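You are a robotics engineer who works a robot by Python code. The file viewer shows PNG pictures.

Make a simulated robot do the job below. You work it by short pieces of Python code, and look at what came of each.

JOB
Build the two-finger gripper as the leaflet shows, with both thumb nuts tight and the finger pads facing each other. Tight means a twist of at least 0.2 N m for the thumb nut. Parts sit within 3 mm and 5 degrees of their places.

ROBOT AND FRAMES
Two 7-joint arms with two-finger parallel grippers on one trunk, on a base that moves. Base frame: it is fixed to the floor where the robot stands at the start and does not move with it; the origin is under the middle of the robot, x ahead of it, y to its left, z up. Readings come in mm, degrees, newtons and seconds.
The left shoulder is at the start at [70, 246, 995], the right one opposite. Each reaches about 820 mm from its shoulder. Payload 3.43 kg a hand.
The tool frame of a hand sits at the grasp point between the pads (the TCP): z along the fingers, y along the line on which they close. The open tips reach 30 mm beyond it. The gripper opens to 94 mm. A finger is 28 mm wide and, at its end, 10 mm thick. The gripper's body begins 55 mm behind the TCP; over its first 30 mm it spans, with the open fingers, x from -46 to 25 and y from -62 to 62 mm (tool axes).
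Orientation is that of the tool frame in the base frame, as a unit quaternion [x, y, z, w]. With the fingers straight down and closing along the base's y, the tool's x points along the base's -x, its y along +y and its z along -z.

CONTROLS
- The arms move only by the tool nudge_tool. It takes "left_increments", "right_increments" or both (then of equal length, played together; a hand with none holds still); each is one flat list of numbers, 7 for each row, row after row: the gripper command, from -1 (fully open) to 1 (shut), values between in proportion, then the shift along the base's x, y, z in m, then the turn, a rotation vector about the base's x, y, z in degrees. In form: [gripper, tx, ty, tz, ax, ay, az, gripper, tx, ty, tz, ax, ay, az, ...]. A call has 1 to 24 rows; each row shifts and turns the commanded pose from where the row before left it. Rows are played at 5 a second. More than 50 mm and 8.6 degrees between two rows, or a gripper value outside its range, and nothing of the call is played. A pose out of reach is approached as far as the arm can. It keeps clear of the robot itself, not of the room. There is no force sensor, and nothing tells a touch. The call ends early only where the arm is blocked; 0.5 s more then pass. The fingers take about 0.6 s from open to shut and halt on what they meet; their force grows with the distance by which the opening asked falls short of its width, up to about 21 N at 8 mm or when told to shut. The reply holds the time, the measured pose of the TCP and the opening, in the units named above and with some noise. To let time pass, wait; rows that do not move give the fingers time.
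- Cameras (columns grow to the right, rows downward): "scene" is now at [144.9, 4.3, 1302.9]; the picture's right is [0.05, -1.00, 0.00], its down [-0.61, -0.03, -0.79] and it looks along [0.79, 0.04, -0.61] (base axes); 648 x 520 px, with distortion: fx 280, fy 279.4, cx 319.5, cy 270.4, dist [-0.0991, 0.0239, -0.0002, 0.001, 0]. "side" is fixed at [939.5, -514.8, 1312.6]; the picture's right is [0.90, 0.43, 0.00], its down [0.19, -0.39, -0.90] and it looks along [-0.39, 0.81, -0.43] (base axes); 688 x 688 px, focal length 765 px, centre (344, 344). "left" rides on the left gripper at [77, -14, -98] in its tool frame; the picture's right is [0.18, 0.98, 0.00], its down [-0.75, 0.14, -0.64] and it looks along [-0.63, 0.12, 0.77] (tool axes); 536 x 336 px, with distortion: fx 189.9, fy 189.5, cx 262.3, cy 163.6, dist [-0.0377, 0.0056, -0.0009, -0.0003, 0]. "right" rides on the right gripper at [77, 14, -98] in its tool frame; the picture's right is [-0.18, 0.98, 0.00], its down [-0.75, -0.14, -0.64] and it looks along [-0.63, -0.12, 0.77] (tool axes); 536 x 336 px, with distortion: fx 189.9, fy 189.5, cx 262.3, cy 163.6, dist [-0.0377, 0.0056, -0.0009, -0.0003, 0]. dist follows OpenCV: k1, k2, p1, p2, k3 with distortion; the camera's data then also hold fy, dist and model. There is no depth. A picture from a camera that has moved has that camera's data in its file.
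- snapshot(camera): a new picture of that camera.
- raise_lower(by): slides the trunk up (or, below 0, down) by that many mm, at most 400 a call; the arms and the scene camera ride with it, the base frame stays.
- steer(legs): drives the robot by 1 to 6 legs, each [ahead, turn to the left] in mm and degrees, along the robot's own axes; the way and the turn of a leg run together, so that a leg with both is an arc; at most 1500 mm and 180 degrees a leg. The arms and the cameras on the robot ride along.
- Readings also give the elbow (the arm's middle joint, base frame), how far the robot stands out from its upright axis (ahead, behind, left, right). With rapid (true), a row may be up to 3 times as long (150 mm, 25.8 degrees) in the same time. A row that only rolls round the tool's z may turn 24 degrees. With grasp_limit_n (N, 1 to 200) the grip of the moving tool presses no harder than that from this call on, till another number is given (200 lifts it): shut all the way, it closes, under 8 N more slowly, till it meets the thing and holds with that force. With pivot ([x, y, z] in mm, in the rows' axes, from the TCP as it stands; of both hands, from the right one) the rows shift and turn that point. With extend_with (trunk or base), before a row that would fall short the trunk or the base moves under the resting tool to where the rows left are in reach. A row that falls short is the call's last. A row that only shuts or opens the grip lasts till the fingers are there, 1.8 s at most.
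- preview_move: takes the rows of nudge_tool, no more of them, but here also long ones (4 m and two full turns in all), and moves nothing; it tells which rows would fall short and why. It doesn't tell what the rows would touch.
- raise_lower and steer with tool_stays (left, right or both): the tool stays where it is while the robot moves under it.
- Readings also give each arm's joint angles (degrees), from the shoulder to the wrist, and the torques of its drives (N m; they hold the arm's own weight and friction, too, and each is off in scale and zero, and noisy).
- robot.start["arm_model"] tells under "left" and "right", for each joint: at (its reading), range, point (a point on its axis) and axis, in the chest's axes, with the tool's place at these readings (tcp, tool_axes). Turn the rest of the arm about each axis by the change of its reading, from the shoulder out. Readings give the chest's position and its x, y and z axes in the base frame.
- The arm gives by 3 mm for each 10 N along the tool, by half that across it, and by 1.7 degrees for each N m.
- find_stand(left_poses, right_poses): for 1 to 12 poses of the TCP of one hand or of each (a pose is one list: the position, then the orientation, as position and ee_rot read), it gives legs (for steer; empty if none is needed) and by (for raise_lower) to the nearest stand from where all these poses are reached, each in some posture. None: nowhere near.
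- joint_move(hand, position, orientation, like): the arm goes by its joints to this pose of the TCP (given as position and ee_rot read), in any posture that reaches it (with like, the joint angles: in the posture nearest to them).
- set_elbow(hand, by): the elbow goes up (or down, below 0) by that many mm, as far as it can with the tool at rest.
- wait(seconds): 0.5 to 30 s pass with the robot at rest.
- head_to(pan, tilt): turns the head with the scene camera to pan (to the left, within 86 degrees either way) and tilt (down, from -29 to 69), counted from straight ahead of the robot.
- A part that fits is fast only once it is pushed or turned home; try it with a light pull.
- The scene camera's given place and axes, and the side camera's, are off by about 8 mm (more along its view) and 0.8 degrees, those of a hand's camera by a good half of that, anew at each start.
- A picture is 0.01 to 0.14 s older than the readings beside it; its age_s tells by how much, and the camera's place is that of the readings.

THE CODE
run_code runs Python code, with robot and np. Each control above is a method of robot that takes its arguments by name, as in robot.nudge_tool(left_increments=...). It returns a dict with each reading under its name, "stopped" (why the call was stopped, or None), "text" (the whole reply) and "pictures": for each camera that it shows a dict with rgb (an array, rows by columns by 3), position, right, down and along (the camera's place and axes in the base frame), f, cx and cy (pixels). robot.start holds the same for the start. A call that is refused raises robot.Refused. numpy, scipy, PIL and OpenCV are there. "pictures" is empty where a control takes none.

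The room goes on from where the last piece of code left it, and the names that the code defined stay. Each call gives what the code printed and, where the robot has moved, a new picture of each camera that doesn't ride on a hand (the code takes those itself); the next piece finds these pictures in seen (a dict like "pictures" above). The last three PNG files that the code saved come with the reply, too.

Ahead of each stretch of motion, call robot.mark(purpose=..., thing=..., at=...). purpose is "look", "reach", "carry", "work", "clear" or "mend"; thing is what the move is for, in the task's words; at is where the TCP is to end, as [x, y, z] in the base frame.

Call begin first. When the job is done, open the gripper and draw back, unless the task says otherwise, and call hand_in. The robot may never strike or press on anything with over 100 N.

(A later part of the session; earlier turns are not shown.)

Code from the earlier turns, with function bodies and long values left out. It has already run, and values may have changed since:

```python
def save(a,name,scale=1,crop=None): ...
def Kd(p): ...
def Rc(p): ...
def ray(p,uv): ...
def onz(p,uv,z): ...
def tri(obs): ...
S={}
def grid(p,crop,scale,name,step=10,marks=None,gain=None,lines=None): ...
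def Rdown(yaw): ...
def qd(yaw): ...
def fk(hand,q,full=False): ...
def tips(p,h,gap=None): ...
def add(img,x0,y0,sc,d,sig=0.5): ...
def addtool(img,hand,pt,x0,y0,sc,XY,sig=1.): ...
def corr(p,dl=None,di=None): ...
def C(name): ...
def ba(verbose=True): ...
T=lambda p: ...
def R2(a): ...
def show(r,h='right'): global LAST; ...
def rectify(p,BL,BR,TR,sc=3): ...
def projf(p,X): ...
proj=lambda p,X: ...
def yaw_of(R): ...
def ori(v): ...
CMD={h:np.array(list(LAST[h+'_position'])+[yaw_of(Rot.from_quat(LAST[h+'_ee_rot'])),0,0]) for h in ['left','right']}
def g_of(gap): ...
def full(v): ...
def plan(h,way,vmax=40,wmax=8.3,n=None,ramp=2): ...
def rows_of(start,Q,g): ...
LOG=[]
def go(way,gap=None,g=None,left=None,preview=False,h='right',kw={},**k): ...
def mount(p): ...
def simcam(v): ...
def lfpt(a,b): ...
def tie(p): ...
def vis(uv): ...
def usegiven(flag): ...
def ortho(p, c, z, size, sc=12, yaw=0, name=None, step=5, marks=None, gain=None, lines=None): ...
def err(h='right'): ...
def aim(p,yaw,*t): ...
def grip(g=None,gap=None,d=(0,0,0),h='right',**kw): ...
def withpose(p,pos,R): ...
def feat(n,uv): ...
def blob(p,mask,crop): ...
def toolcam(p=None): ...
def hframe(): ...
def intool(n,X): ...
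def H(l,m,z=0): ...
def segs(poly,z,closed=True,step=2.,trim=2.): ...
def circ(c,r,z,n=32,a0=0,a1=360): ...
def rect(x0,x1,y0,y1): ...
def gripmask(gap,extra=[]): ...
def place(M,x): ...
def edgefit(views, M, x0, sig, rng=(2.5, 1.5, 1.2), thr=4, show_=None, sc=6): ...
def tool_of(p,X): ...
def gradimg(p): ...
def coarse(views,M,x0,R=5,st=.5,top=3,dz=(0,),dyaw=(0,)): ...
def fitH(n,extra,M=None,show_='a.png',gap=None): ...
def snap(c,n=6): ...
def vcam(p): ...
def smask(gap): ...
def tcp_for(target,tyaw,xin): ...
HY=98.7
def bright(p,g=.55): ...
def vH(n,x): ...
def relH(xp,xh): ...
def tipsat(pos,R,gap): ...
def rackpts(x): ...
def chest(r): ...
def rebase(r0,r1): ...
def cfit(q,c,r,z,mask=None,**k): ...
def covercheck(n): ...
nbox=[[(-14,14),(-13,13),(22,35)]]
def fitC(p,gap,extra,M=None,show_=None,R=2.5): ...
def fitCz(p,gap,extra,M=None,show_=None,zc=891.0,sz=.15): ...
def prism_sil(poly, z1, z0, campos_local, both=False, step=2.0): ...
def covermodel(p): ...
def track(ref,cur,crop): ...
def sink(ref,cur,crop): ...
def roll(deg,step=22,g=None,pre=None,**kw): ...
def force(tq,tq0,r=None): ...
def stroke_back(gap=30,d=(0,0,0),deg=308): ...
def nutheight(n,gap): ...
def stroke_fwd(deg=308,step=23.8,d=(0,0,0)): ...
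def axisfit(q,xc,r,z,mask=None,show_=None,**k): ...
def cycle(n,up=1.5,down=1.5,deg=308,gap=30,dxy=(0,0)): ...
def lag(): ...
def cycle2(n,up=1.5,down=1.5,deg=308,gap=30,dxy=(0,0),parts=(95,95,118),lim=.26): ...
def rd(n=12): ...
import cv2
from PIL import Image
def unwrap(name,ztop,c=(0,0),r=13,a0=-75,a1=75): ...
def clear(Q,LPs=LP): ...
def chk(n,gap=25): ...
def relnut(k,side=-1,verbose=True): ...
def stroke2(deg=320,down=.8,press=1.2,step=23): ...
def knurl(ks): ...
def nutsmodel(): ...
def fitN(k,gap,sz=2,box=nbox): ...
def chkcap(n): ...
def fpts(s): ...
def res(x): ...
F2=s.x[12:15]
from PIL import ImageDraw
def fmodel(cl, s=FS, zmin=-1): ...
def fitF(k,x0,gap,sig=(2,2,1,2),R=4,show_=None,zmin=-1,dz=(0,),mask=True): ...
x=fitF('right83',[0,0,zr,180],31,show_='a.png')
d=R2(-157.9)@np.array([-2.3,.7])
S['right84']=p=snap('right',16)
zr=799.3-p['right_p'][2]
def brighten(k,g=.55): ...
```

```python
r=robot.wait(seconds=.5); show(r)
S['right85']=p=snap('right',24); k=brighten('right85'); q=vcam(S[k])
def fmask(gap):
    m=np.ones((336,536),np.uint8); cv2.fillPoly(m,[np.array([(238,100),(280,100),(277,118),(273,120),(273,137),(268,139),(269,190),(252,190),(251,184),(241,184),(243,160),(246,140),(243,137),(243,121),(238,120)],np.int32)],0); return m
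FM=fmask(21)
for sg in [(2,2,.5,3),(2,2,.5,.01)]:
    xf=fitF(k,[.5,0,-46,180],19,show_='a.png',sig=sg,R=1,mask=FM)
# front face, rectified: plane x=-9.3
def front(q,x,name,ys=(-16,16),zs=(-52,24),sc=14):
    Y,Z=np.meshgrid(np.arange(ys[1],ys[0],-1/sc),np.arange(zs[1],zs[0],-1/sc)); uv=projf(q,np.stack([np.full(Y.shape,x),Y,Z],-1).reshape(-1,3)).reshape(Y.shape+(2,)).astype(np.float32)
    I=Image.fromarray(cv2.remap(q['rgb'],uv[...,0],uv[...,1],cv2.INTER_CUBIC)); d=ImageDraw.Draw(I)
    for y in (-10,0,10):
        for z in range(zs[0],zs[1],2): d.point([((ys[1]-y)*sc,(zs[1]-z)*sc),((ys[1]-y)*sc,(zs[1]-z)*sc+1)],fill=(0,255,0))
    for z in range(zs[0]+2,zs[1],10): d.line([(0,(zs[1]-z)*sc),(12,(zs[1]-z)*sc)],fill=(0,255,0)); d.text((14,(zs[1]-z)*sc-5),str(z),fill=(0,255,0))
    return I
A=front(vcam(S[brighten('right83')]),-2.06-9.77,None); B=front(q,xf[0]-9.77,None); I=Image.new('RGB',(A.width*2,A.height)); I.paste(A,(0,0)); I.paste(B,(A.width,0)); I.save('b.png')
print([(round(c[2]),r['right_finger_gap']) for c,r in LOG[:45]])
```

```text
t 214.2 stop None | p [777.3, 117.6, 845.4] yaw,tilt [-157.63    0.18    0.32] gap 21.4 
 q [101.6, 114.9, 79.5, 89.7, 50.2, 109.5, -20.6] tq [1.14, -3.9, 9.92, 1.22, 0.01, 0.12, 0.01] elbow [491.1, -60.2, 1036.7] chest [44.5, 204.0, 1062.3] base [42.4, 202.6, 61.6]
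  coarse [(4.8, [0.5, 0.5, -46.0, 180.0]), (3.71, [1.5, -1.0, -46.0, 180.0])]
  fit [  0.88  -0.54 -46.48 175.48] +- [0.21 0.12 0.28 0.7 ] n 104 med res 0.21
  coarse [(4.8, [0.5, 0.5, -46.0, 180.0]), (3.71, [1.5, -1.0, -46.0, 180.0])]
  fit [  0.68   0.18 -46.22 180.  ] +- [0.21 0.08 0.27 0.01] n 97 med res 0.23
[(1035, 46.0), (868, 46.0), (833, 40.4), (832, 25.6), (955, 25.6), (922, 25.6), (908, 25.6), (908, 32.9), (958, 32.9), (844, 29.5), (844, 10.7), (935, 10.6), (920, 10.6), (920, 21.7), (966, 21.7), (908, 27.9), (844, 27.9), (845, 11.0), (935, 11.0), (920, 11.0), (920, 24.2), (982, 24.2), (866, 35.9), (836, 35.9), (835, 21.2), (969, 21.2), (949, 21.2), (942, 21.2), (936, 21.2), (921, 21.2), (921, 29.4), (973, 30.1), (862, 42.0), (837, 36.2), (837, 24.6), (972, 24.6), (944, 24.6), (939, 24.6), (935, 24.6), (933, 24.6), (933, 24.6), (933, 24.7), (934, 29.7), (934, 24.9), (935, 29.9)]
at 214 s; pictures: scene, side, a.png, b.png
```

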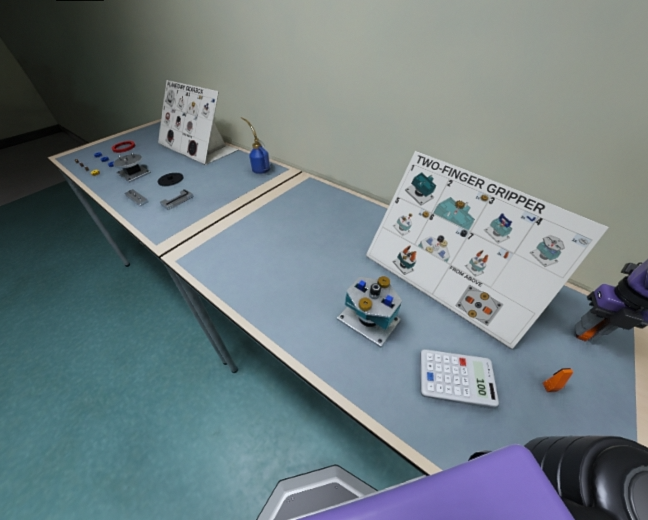

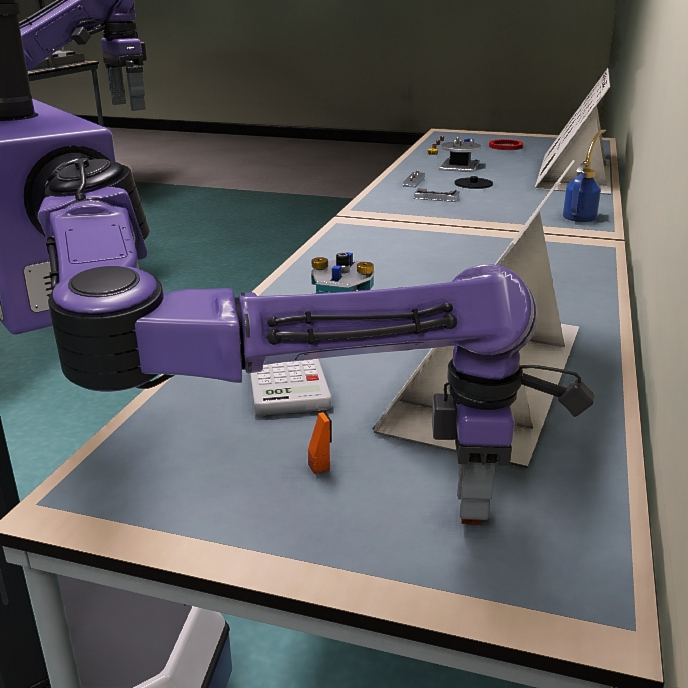

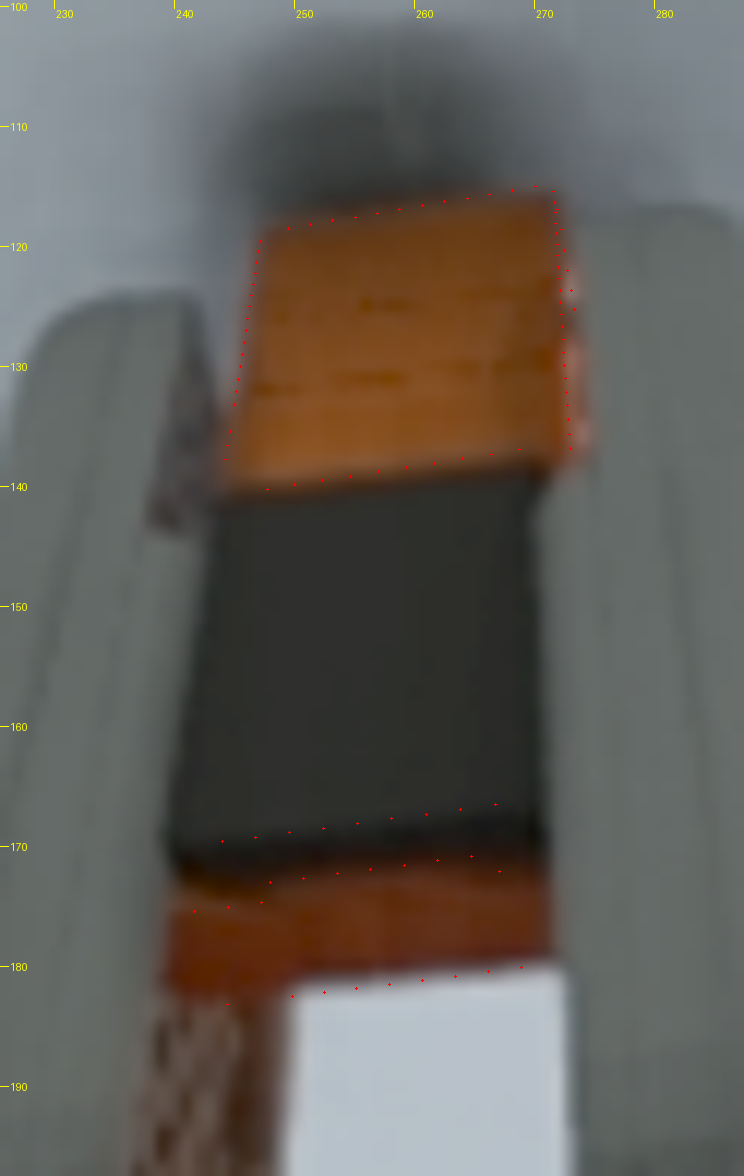

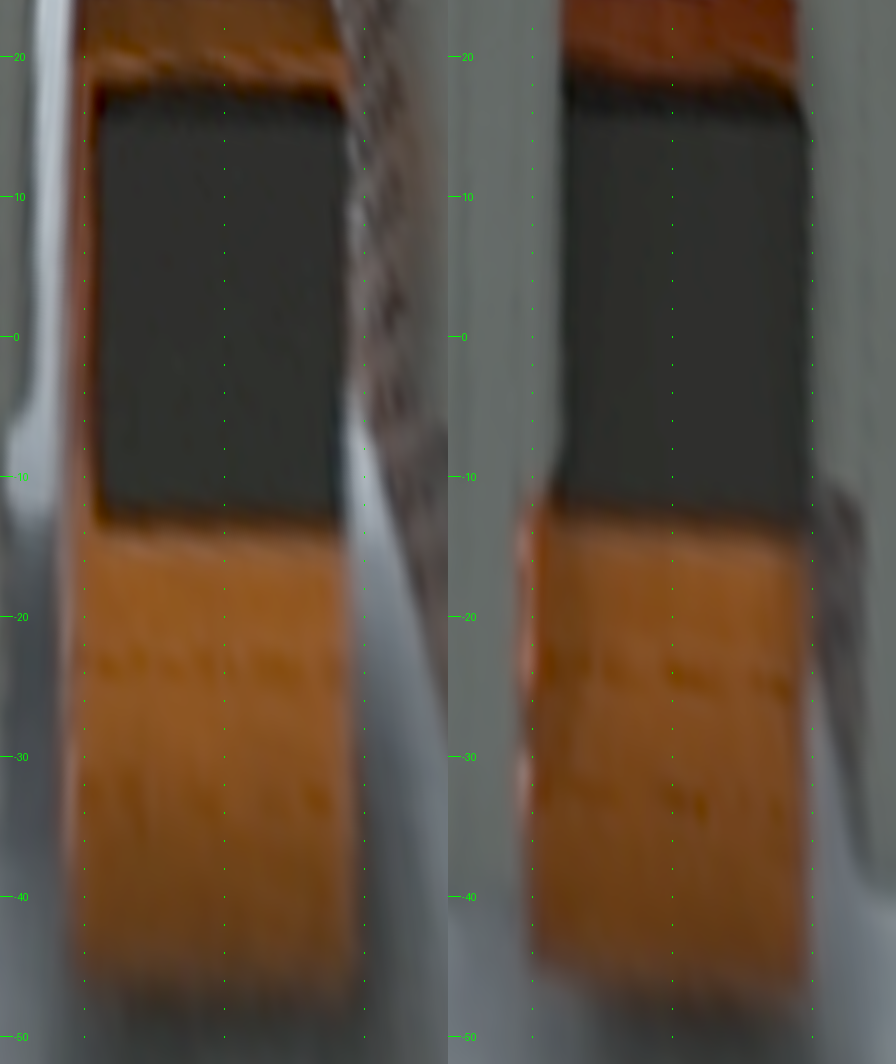

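```python
L=snap('left',12); Image.fromarray((255*(L['rgb']/255.)**.6).astype(np.uint8)).crop((120,60,420,260)).resize((1350,900),Image.BICUBIC).save('a.png')
k=[k for k in S if k.startswith('right') and not k.endswith('b') and S[k].get('right_gap',0)>80]; print(k)
def inner(k,gap,sc=10):
    q=vcam(S[k]); X,Z=np.meshgrid(np.arange(-22,22,1/sc),np.arange(58,-34,-1/sc)); uv=projf(q,np.stack([X,np.full(X.shape,-gap/2),Z],-1).reshape(-1,3)).reshape(X.shape+(2,)).astype(np.float32)
    im=cv2.remap(q['rgb'],uv[...,0],uv[...,1],cv2.INTER_CUBIC); I=Image.fromarray((255*(im/255.)**.55).astype(np.uint8)); d=ImageDraw.Draw(I)
    for x in range(-20,21,5): d.line([((x+22)*sc,0),((x+22)*sc,10)],fill=(255,0,0)); d.text(((x+22)*sc+2,10),str(x),fill=(255,0,0))
    for z in range(-30,56,10): d.line([(0,(58-z)*sc),(10,(58-z)*sc)],fill=(255,0,0)); d.text((12,(58-z)*sc-5),str(z),fill=(255,0,0))
    return I
ims=[inner(k[0],S[k[0]]['right_gap']),inner(k[-1],S[k[-1]]['right_gap']),inner('right53',41.5)]
I=Image.new('RGB',(ims[0].width*3,ims[0].height)); [I.paste(a,(i*a.width,0)) for i,a in enumerate(ims)]; I.save('b.png')
grid(S[brighten('side75',.6)],(550,490,650,600),9,'c.png',10)
```

```text
['right0', 'right2']
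at 214 s; pictures: a.png, b.png, c.png
```

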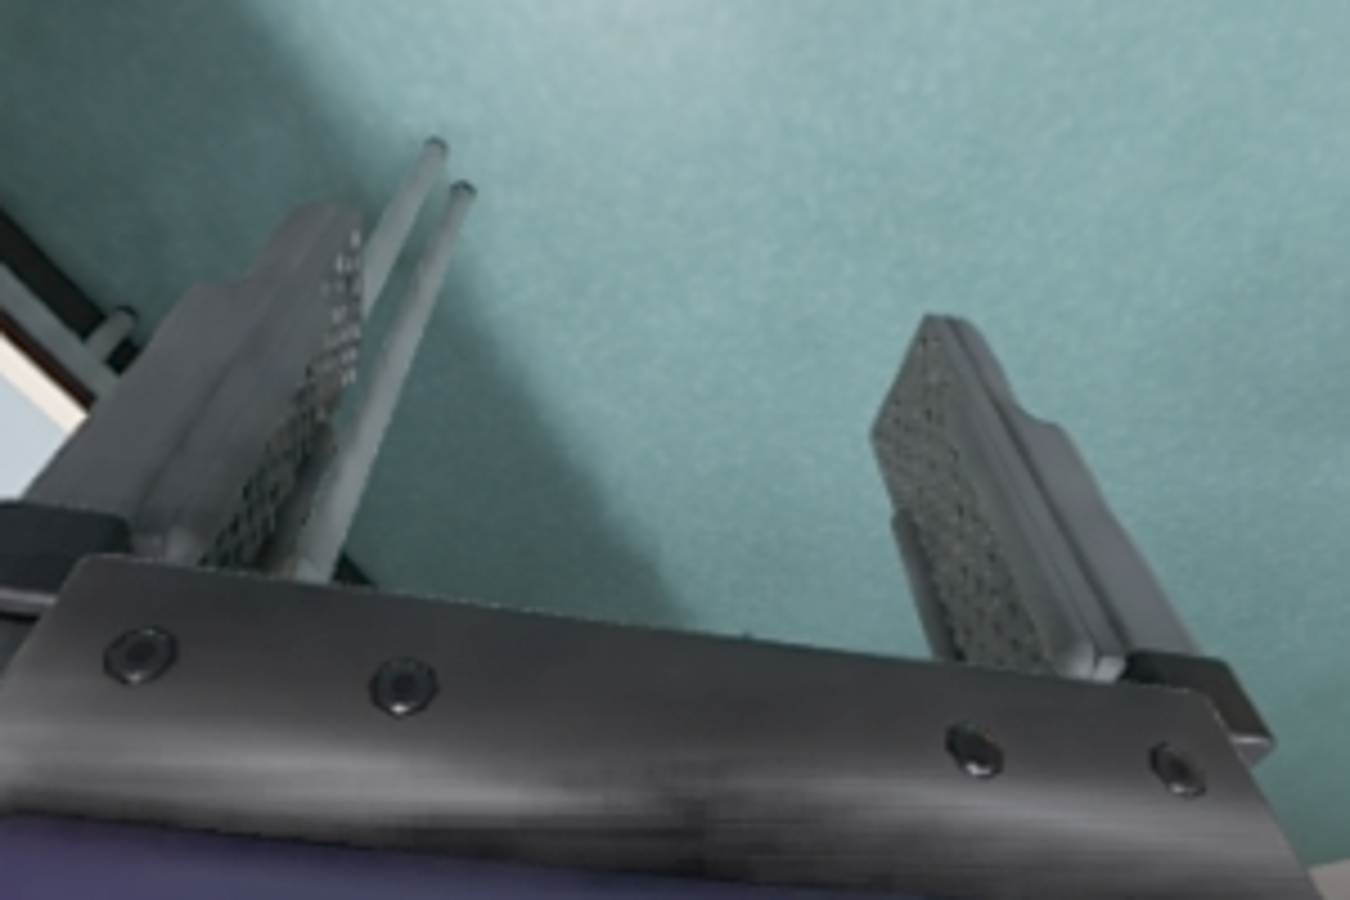

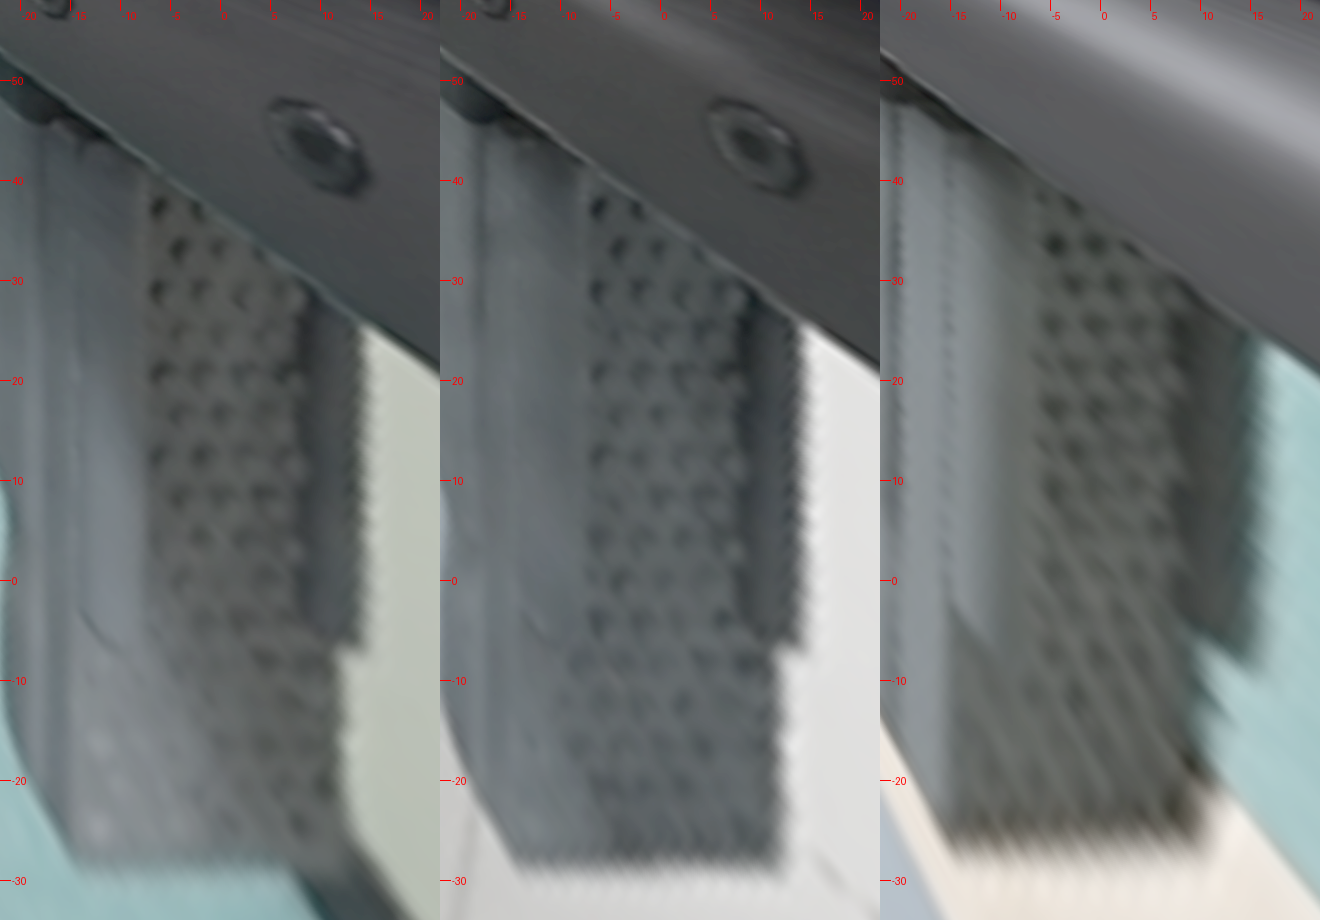

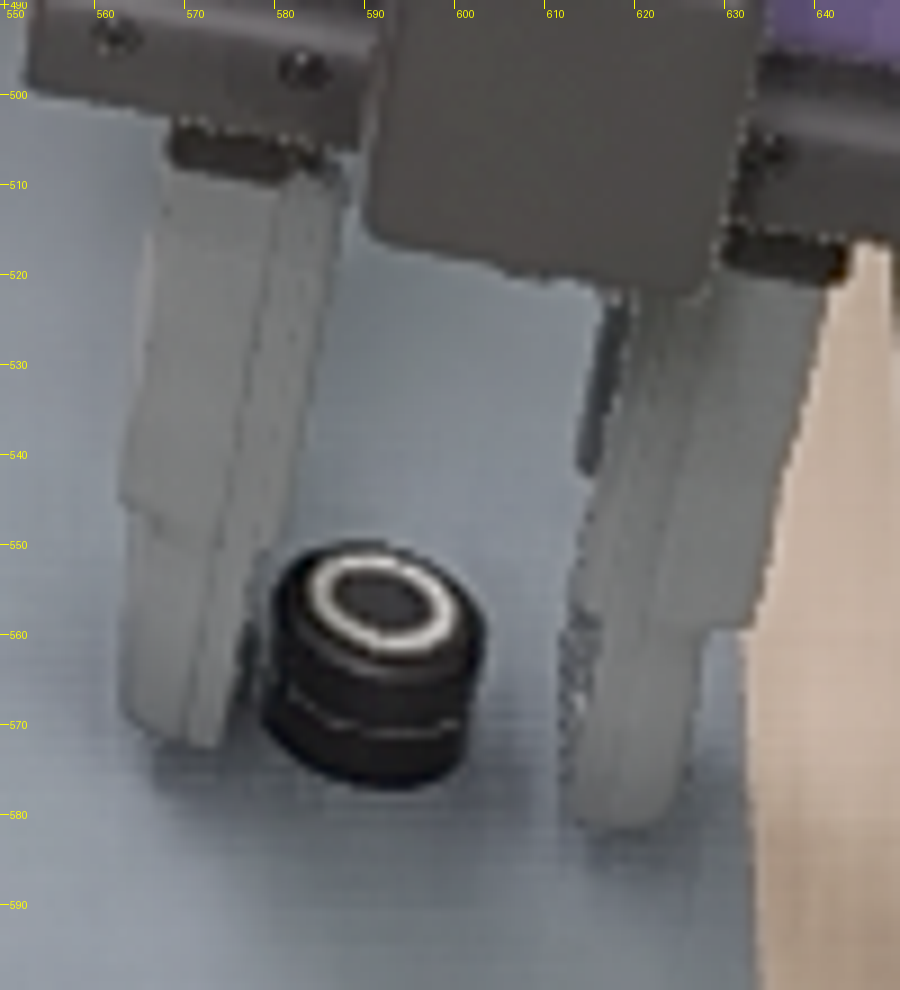

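```python
robot.mark(purpose='mend', thing='finger 2', at=[783.8,118,859.5])
grip(gap=30)
d=R2(-157.9)@np.array([-5.0,-.2]); Pp=CMD['right'][:2]+d
go([(Pp[0],Pp[1],859.5,-161.2)],vmax=12)
S['right86']=p=snap('right',16); zr=799.3-p['right_p'][2]
x=fitF(brighten('right86'),[6,0,zr,180],30,show_='a.png',sig=(2,2,.5,3),R=3); print(zr)
front(vcam(S['right86b']),x[0]-9.77,None,zs=(-66,12)).save('b.png')
S['side86']=snap('side',8); grid(S['side86'],(440,430,520,540),9,'c.png',10)
```

```text
t 214.8 stop None | p [777.3, 117.5, 845.2] yaw,tilt [-157.63    0.18    0.32] gap 30.3 
 q [101.6, 114.9, 79.5, 89.7, 50.2, 109.5, -20.6] tq [1.27, -5.2, 10.21, 1.04, -0.08, 0.13, 0.1] elbow [491.1, -60.2, 1036.7] chest [44.4, 204.0, 1062.4] base [42.4, 202.6, 61.6]
 cmd [ 778.99  116.02  845.5  -157.9     0.      0.  ] meas-cmd [-1.69  1.48 -0.3 ]
t 215.9 stop None | p [782.9, 119.3, 858.8] yaw,tilt [-161.11    0.19    0.43] gap 30.3 
 q [101.3, 113.9, 81.8, 88.4, 49.1, 112.3, -18.9] tq [0.96, -5.16, 10.46, 1.35, 0.0, 0.17, 0.12] elbow [496.5, -63.3, 1039.5] chest [44.4, 204.0, 1062.4] base [42.4, 202.6, 61.6]
 cmd [ 783.55  118.08  859.5  -161.2     0.      0.  ] meas-cmd [-0.65  1.22 -0.7 ]
  coarse [(5.79, [5.0, -1.0, -59.8, 180.0]), (5.03, [6.5, -2.0, -59.8, 180.0])]
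  fit [  6.45  -1.51 -61.83 180.38] +- [0.18 0.05 0.25 0.29] n 146 med res 0.12
-59.820000000000164
at 216 s; pictures: scene, side, a.png, b.png, c.png
```

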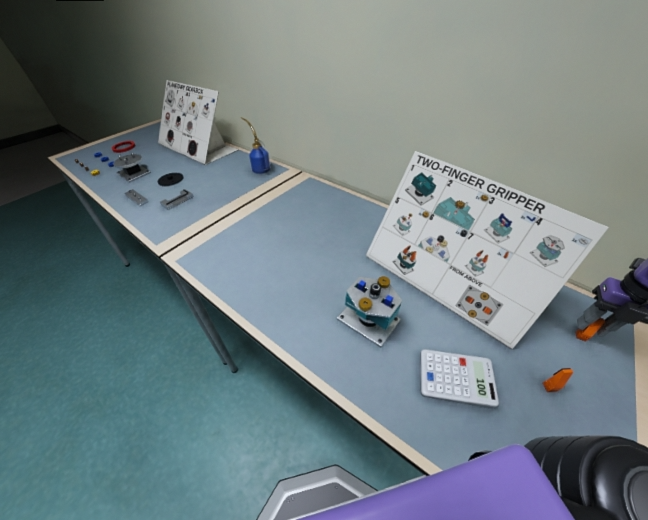

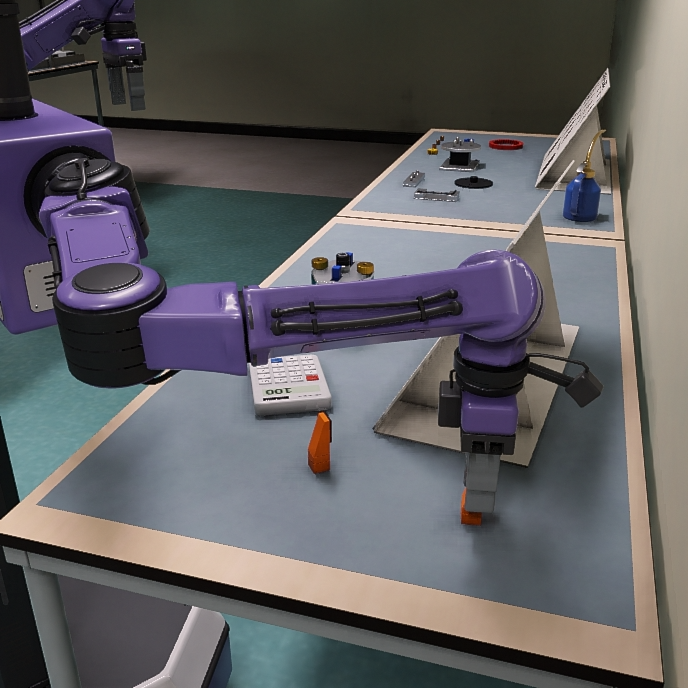

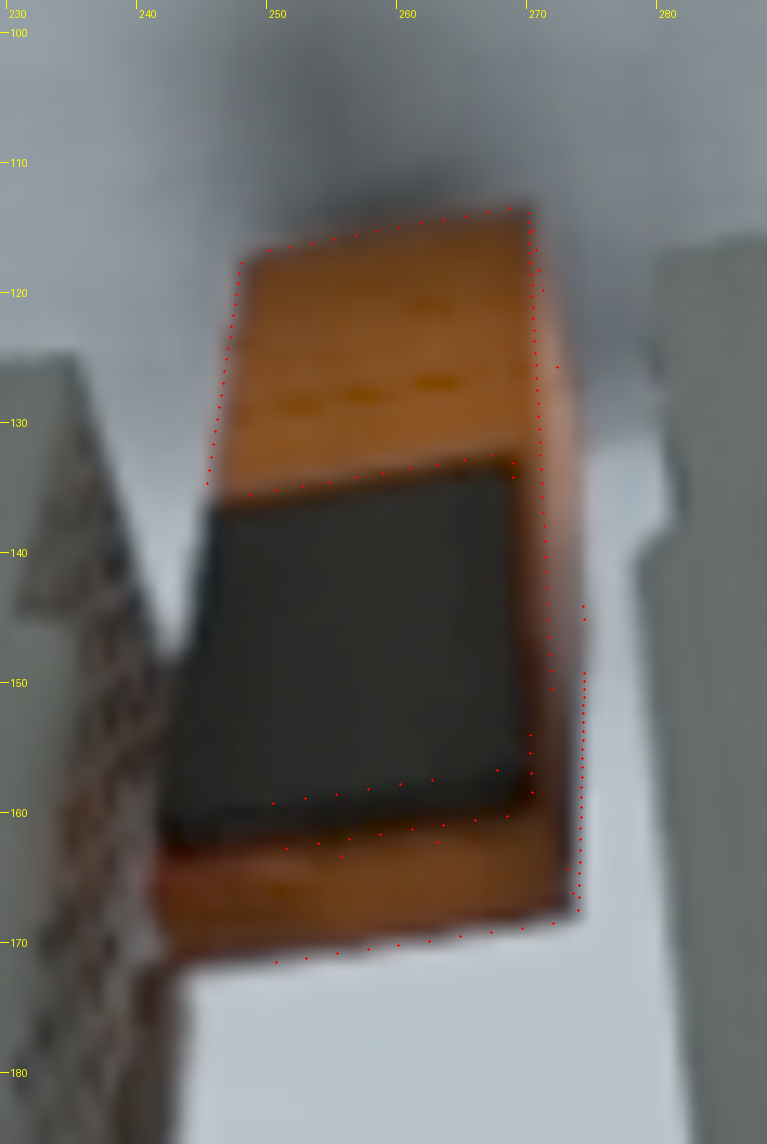

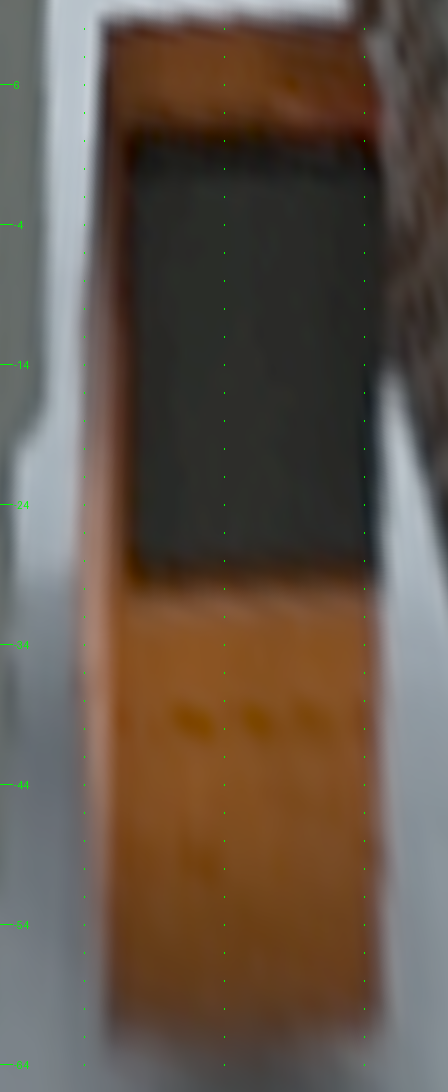

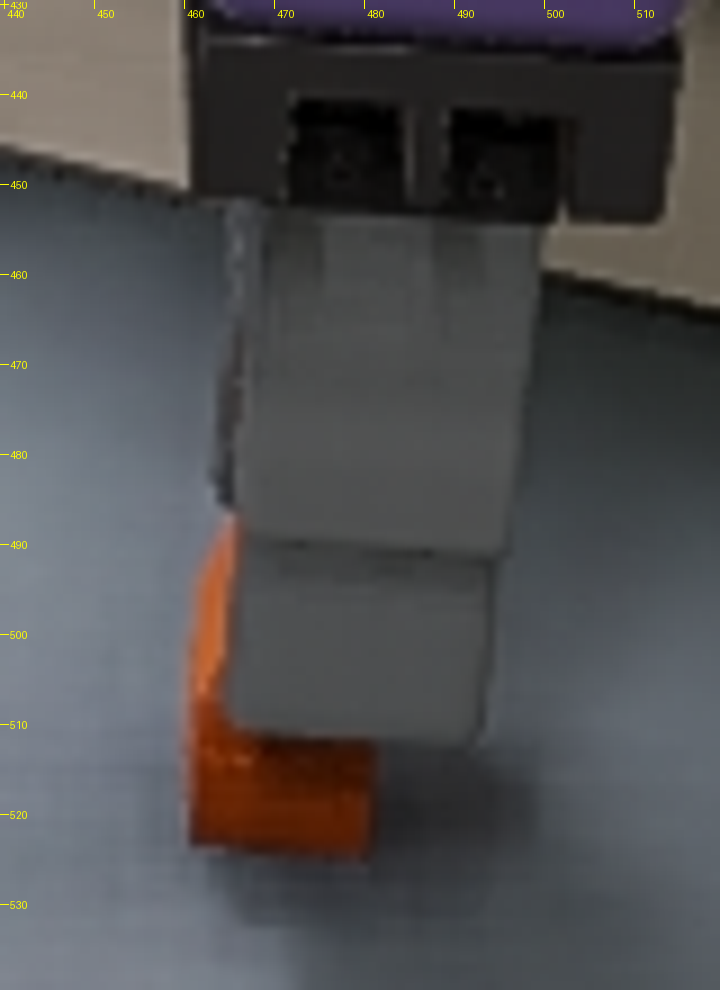

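```python
d=R2(-161.2)@np.array([0,-1.2])
grip(g=1,d=(d[0],d[1],0))
S['right87']=p=snap('right',24); zr=799.3-p['right_p'][2]; k=brighten('right87')
FM=np.ones((336,536),np.uint8); cv2.fillPoly(FM,[np.array([(238,100),(280,100),(276,116),(272,118),(272,136),(267,139),(268,180),(253,180),(251,172),(242,172),(244,156),(247,140),(244,137),(244,121),(238,120)],np.int32)],0)
xf=fitF(k,[6,0,zr,180],19,show_='a.png',sig=(2,2,.5,3),R=2,mask=FM); print(zr)
front(vcam(S[k]),xf[0]-9.77,None,zs=(-66,12)).save('b.png')
S['side87']=snap('side',8); grid(S['side87'],(440,430,520,540),9,'c.png',10)
```

```text
t 216.5 stop None | p [782.2, 118.5, 858.9] yaw,tilt [-161.11    0.19    0.43] gap 19.6 
 q [101.3, 113.9, 81.7, 88.6, 49.0, 112.3, -18.8] tq [1.01, -4.12, 10.2, 1.31, 0.06, 0.14, 0.07] elbow [496.5, -63.3, 1039.5] chest [44.4, 204.1, 1062.4] base [42.4, 202.6, 61.6]
 cmd [ 783.17  119.22  859.5  -161.2     0.      0.  ] meas-cmd [-0.97 -0.72 -0.6 ]
  coarse [(5.36, [5.0, 0.5, -59.8, 180.0]), (4.63, [6.5, -0.5, -59.8, 180.0])]
  fit [  6.14  -0.07 -61.14 179.98] +- [0.2  0.11 0.3  0.6 ] n 125 med res 0.16
-59.840000000000146
at 217 s; pictures: scene, side, a.png, b.png, c.png
```

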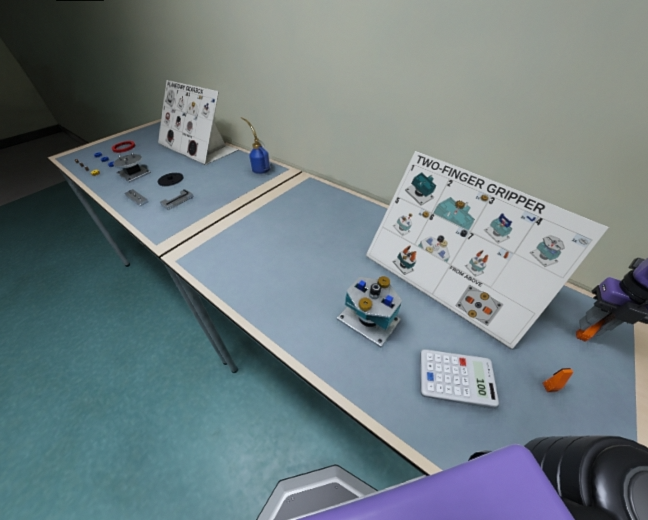

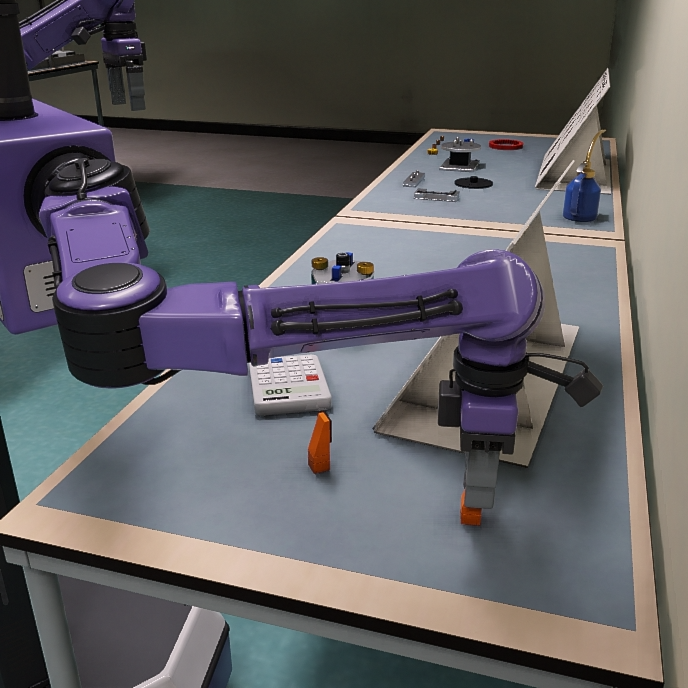

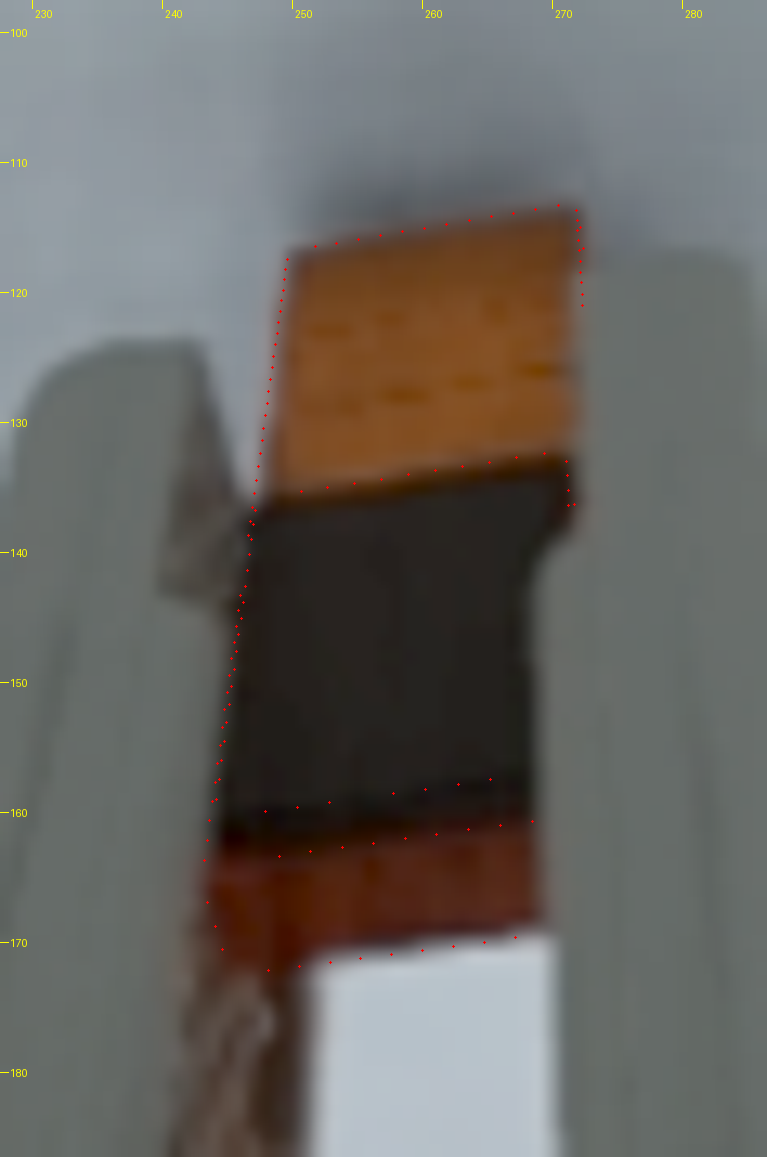

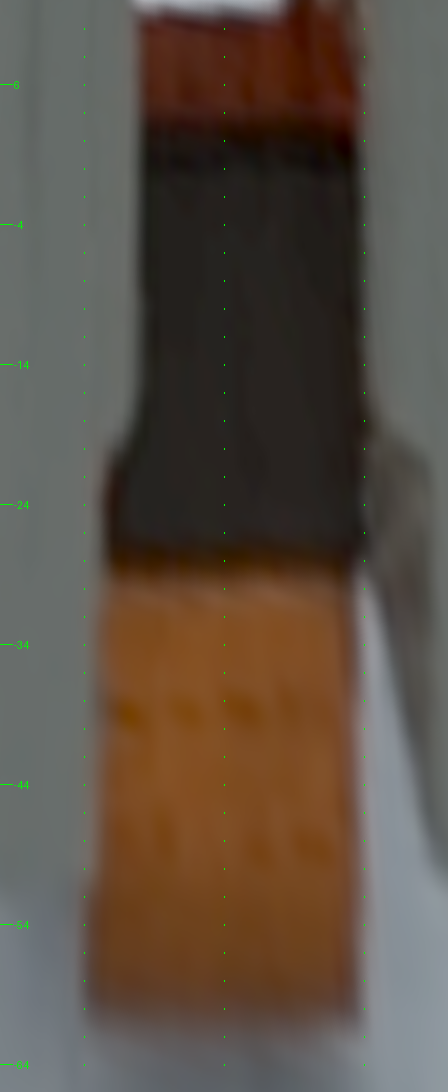

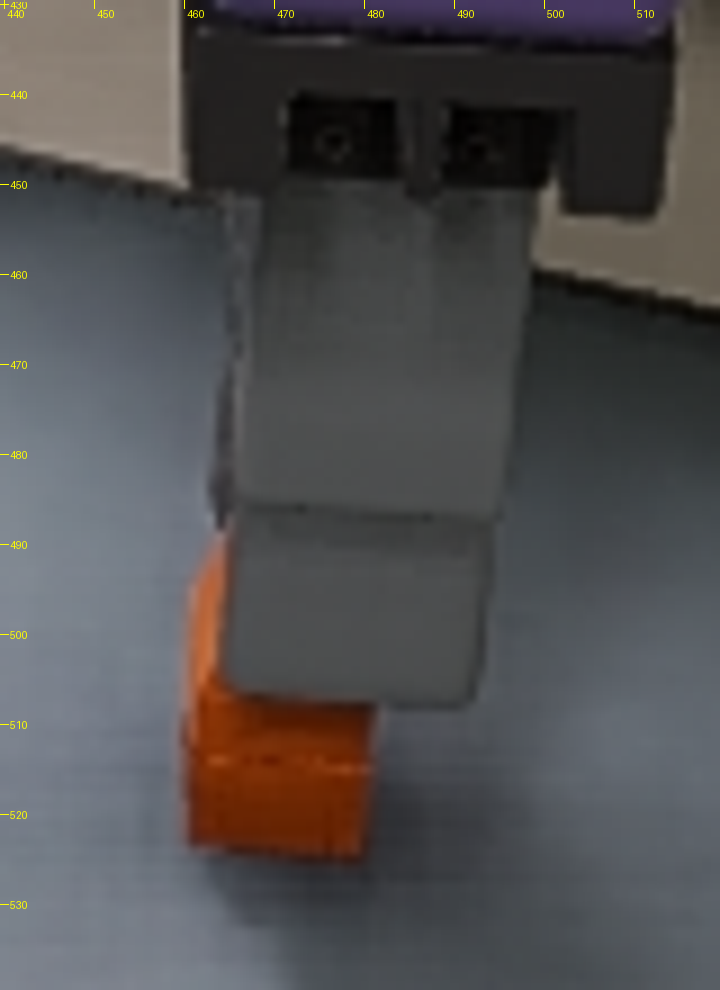

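```python
xf=np.array([5.75,-.05,-60.3,180.]); Hc=np.array([444.4,498.8])
P=Hc+R2(HY)@[31.7,0]-R2(-261.3)@xf[:2]; print(P)
way=[(781,117,885,-161.5),(690,88,955,-178),(592,170,992,-199),(520,345,1004,-229),(P[0],P[1],1005,-261.3)]
Q=plan('right',way,vmax=42); clear(Q); r=go(way,preview=True,vmax=42)
if 'every row' in r['text']:
    robot.mark(purpose='carry', thing='finger 2', at=[P[0],P[1],958])
    go(way,vmax=42); S['right88']=p=snap('right',12); S['side88']=snap('side',4)
    grid(p,(180,30,340,190),6,'a.png')
    xin=fitF('right88',xf,19,show_='b.png',sig=(2,2,.3,3),R=2,mask=FM)
```

```text
[440.43 524.44]
min clearance cam,fingers,body,wrist [106.  79.  44.  55.] at rows [6 0 0 0]
17 rows: every row is in reach
t 220.5 stop None | p [440.5, 527.1, 1005.2] yaw,tilt [98.92 -0.07  0.09] gap 19.5 
 q [101.2, 50.2, 99.6, 105.1, 52.6, 133.5, 150.8] tq [12.81, -1.43, 10.27, -0.31, 0.08, 0.04, 0.09] elbow [569.5, 232.8, 1096.9] chest [45.6, 204.9, 1053.5] base [42.4, 202.6, 61.6]
 cmd [ 440.43  524.44 1005.   -261.3     0.      0.  ] meas-cmd [0.07 2.66 0.2 ]
  coarse [(5.58, [5.2, -0.0, -60.3, 180.0]), (4.62, [6.2, -1.6, -60.3, 180.0])]
  fit [  5.57   0.13 -60.37 181.13] +- [0.17 0.12 0.24 0.76] n 108 med res 0.2
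at 220 s; pictures: scene, side, a.png, b.png
```

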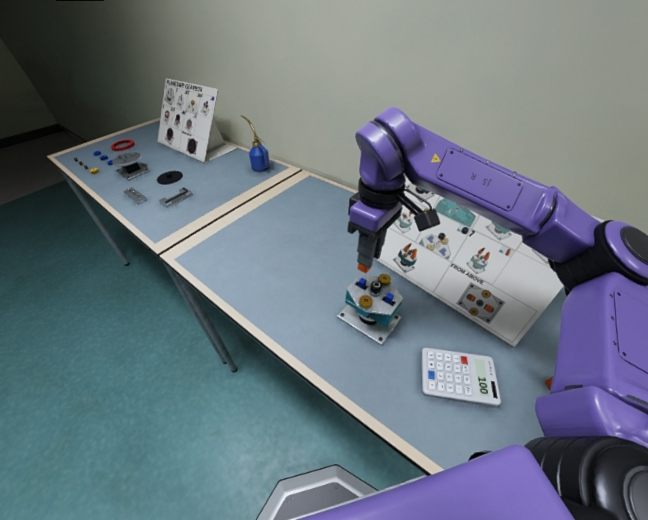

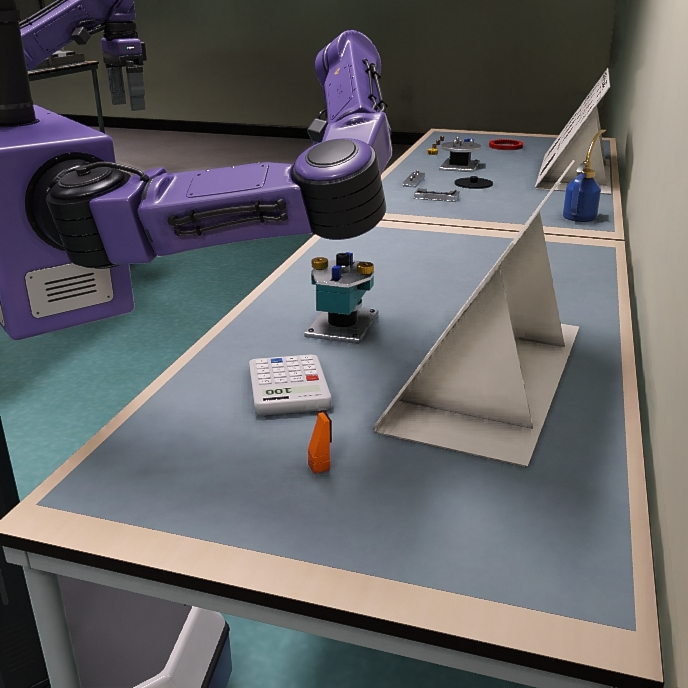

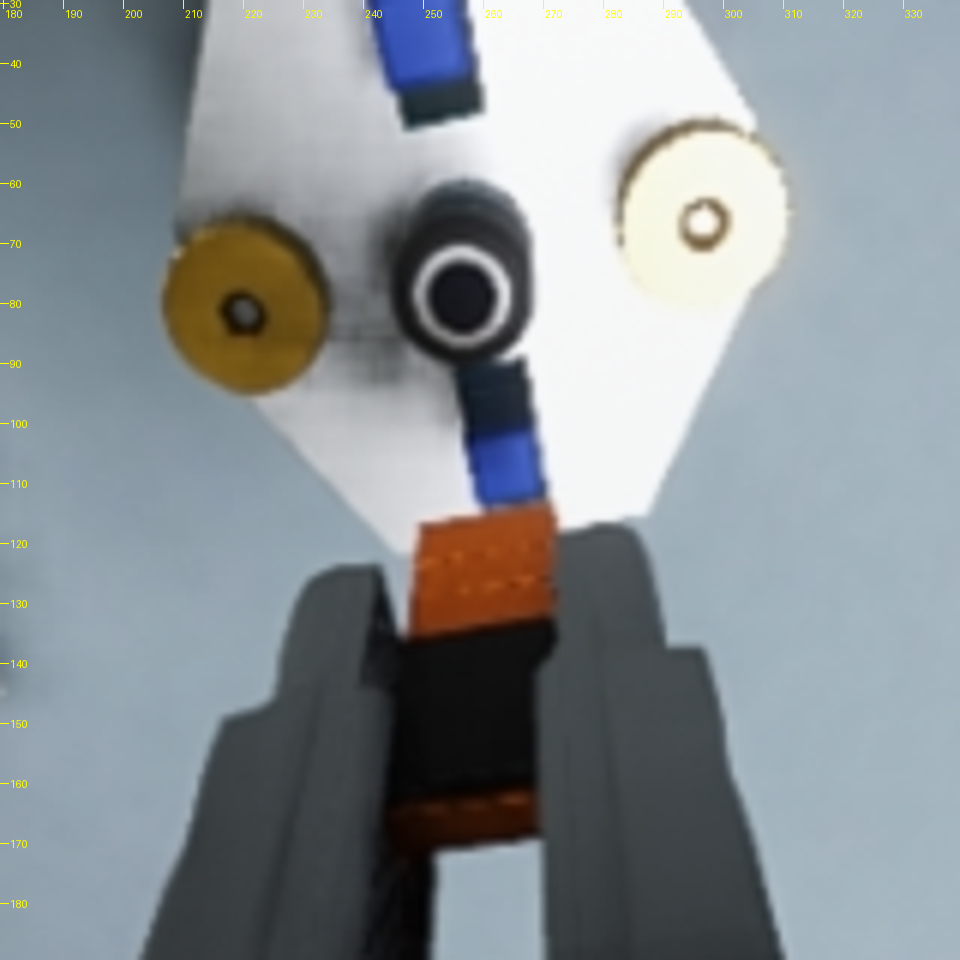

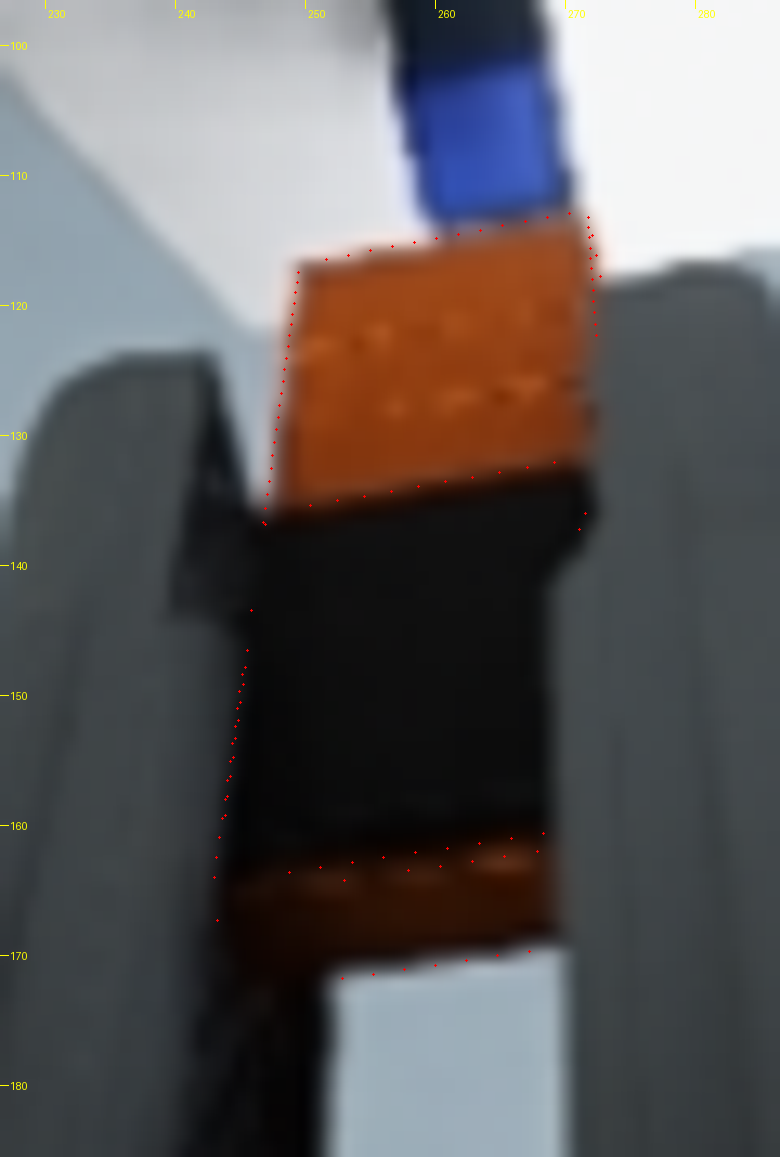

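```python
fbox=[[(-17,6),(-11,11),(-8,62)]]   # held finger, in tool axes
print(nbox)
p=S['right88']; q=vcam(p)
xc=fitCz(p,19.6,fbox,covermodel(p),sz=2); print('expected z',891.1-p['right_p'][2]); xN=fitN('right88',19.6,box=fbox)
zt=910.3-p['right_p'][2]
sq=lambda c,h,a=0:[np.array(c[:2])+R2(a)@np.array(v)*h for v in [(-1,-1),(1,-1),(1,1),(-1,1),(-1,-1)]]
ortho(q,(0,0),zt,40,22,0,'a.png',lines=[sq(xin,5.75)])
MP=segs([(5.75,5.75),(-5.75,5.75),(-5.75,-5.75),(5.75,-5.75)],0,closed=False,step=1,trim=1.5)
x=coarse([(q,None)],MP,[xin[0],xin[1],zt,0],R=4); xp=edgefit([(q,None)],MP,x,[2,2,.01,1],rng=(1.5,1.2)); print('post',xp,'in cover frame',R2(-xc[3])@(xp[:2]-xc[:2]))
print('cap top',cfit(q,xc[:2],7.4,917.7-p['right_p'][2]))
grid(S['side88'],(295,230,385,320),10,'b.png',10)
```

```text
[[(-14, 14), (-13, 13), (22, 35)]]
  coarse [(5.52, [-27.1, 0.4, -113.8, -0.1]), (4.06, [-25.1, 0.4, -113.8, -0.1])]
  fit [ -26.89    0.27 -115.46   -0.28] +- [0.05 0.06 0.2  0.12] n 115 med res 0.17
expected z -113.70000000000016
  coarse [(5.73, [-27.1, 0.9, -113.7, -0.1]), (4.49, [-26.1, -0.6, -113.7, -0.1])]
  fit [ -27.41    0.82 -112.81    0.06] +- [0.12 0.09 0.35 0.13] n 42 med res 0.16
right88 nuts: centre [ -27.41    0.82 -112.81    0.06] expected z -113.7
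  coarse [(7.96, [4.6, 1.1, -94.5, 0.0]), (7.47, [2.6, 1.1, -94.5, 0.0]), (7.11, [6.6, 1.1, -94.5, 0.0])]
  fit [  4.41   1.23 -94.5    0.29] +- [0.12 0.27 0.01 1.04] n 27 med res 0.41
post [  4.41   1.23 -94.5    0.29] in cover frame [31.3   1.11]
  fit [-26.6    0.16 -87.1    0.  ] +- [0.12 0.11 0.01 0.01] n 24 med res 0.22
cap top [-26.6    0.16 -87.1 ]
at 220 s; pictures: a.png, b.png
```

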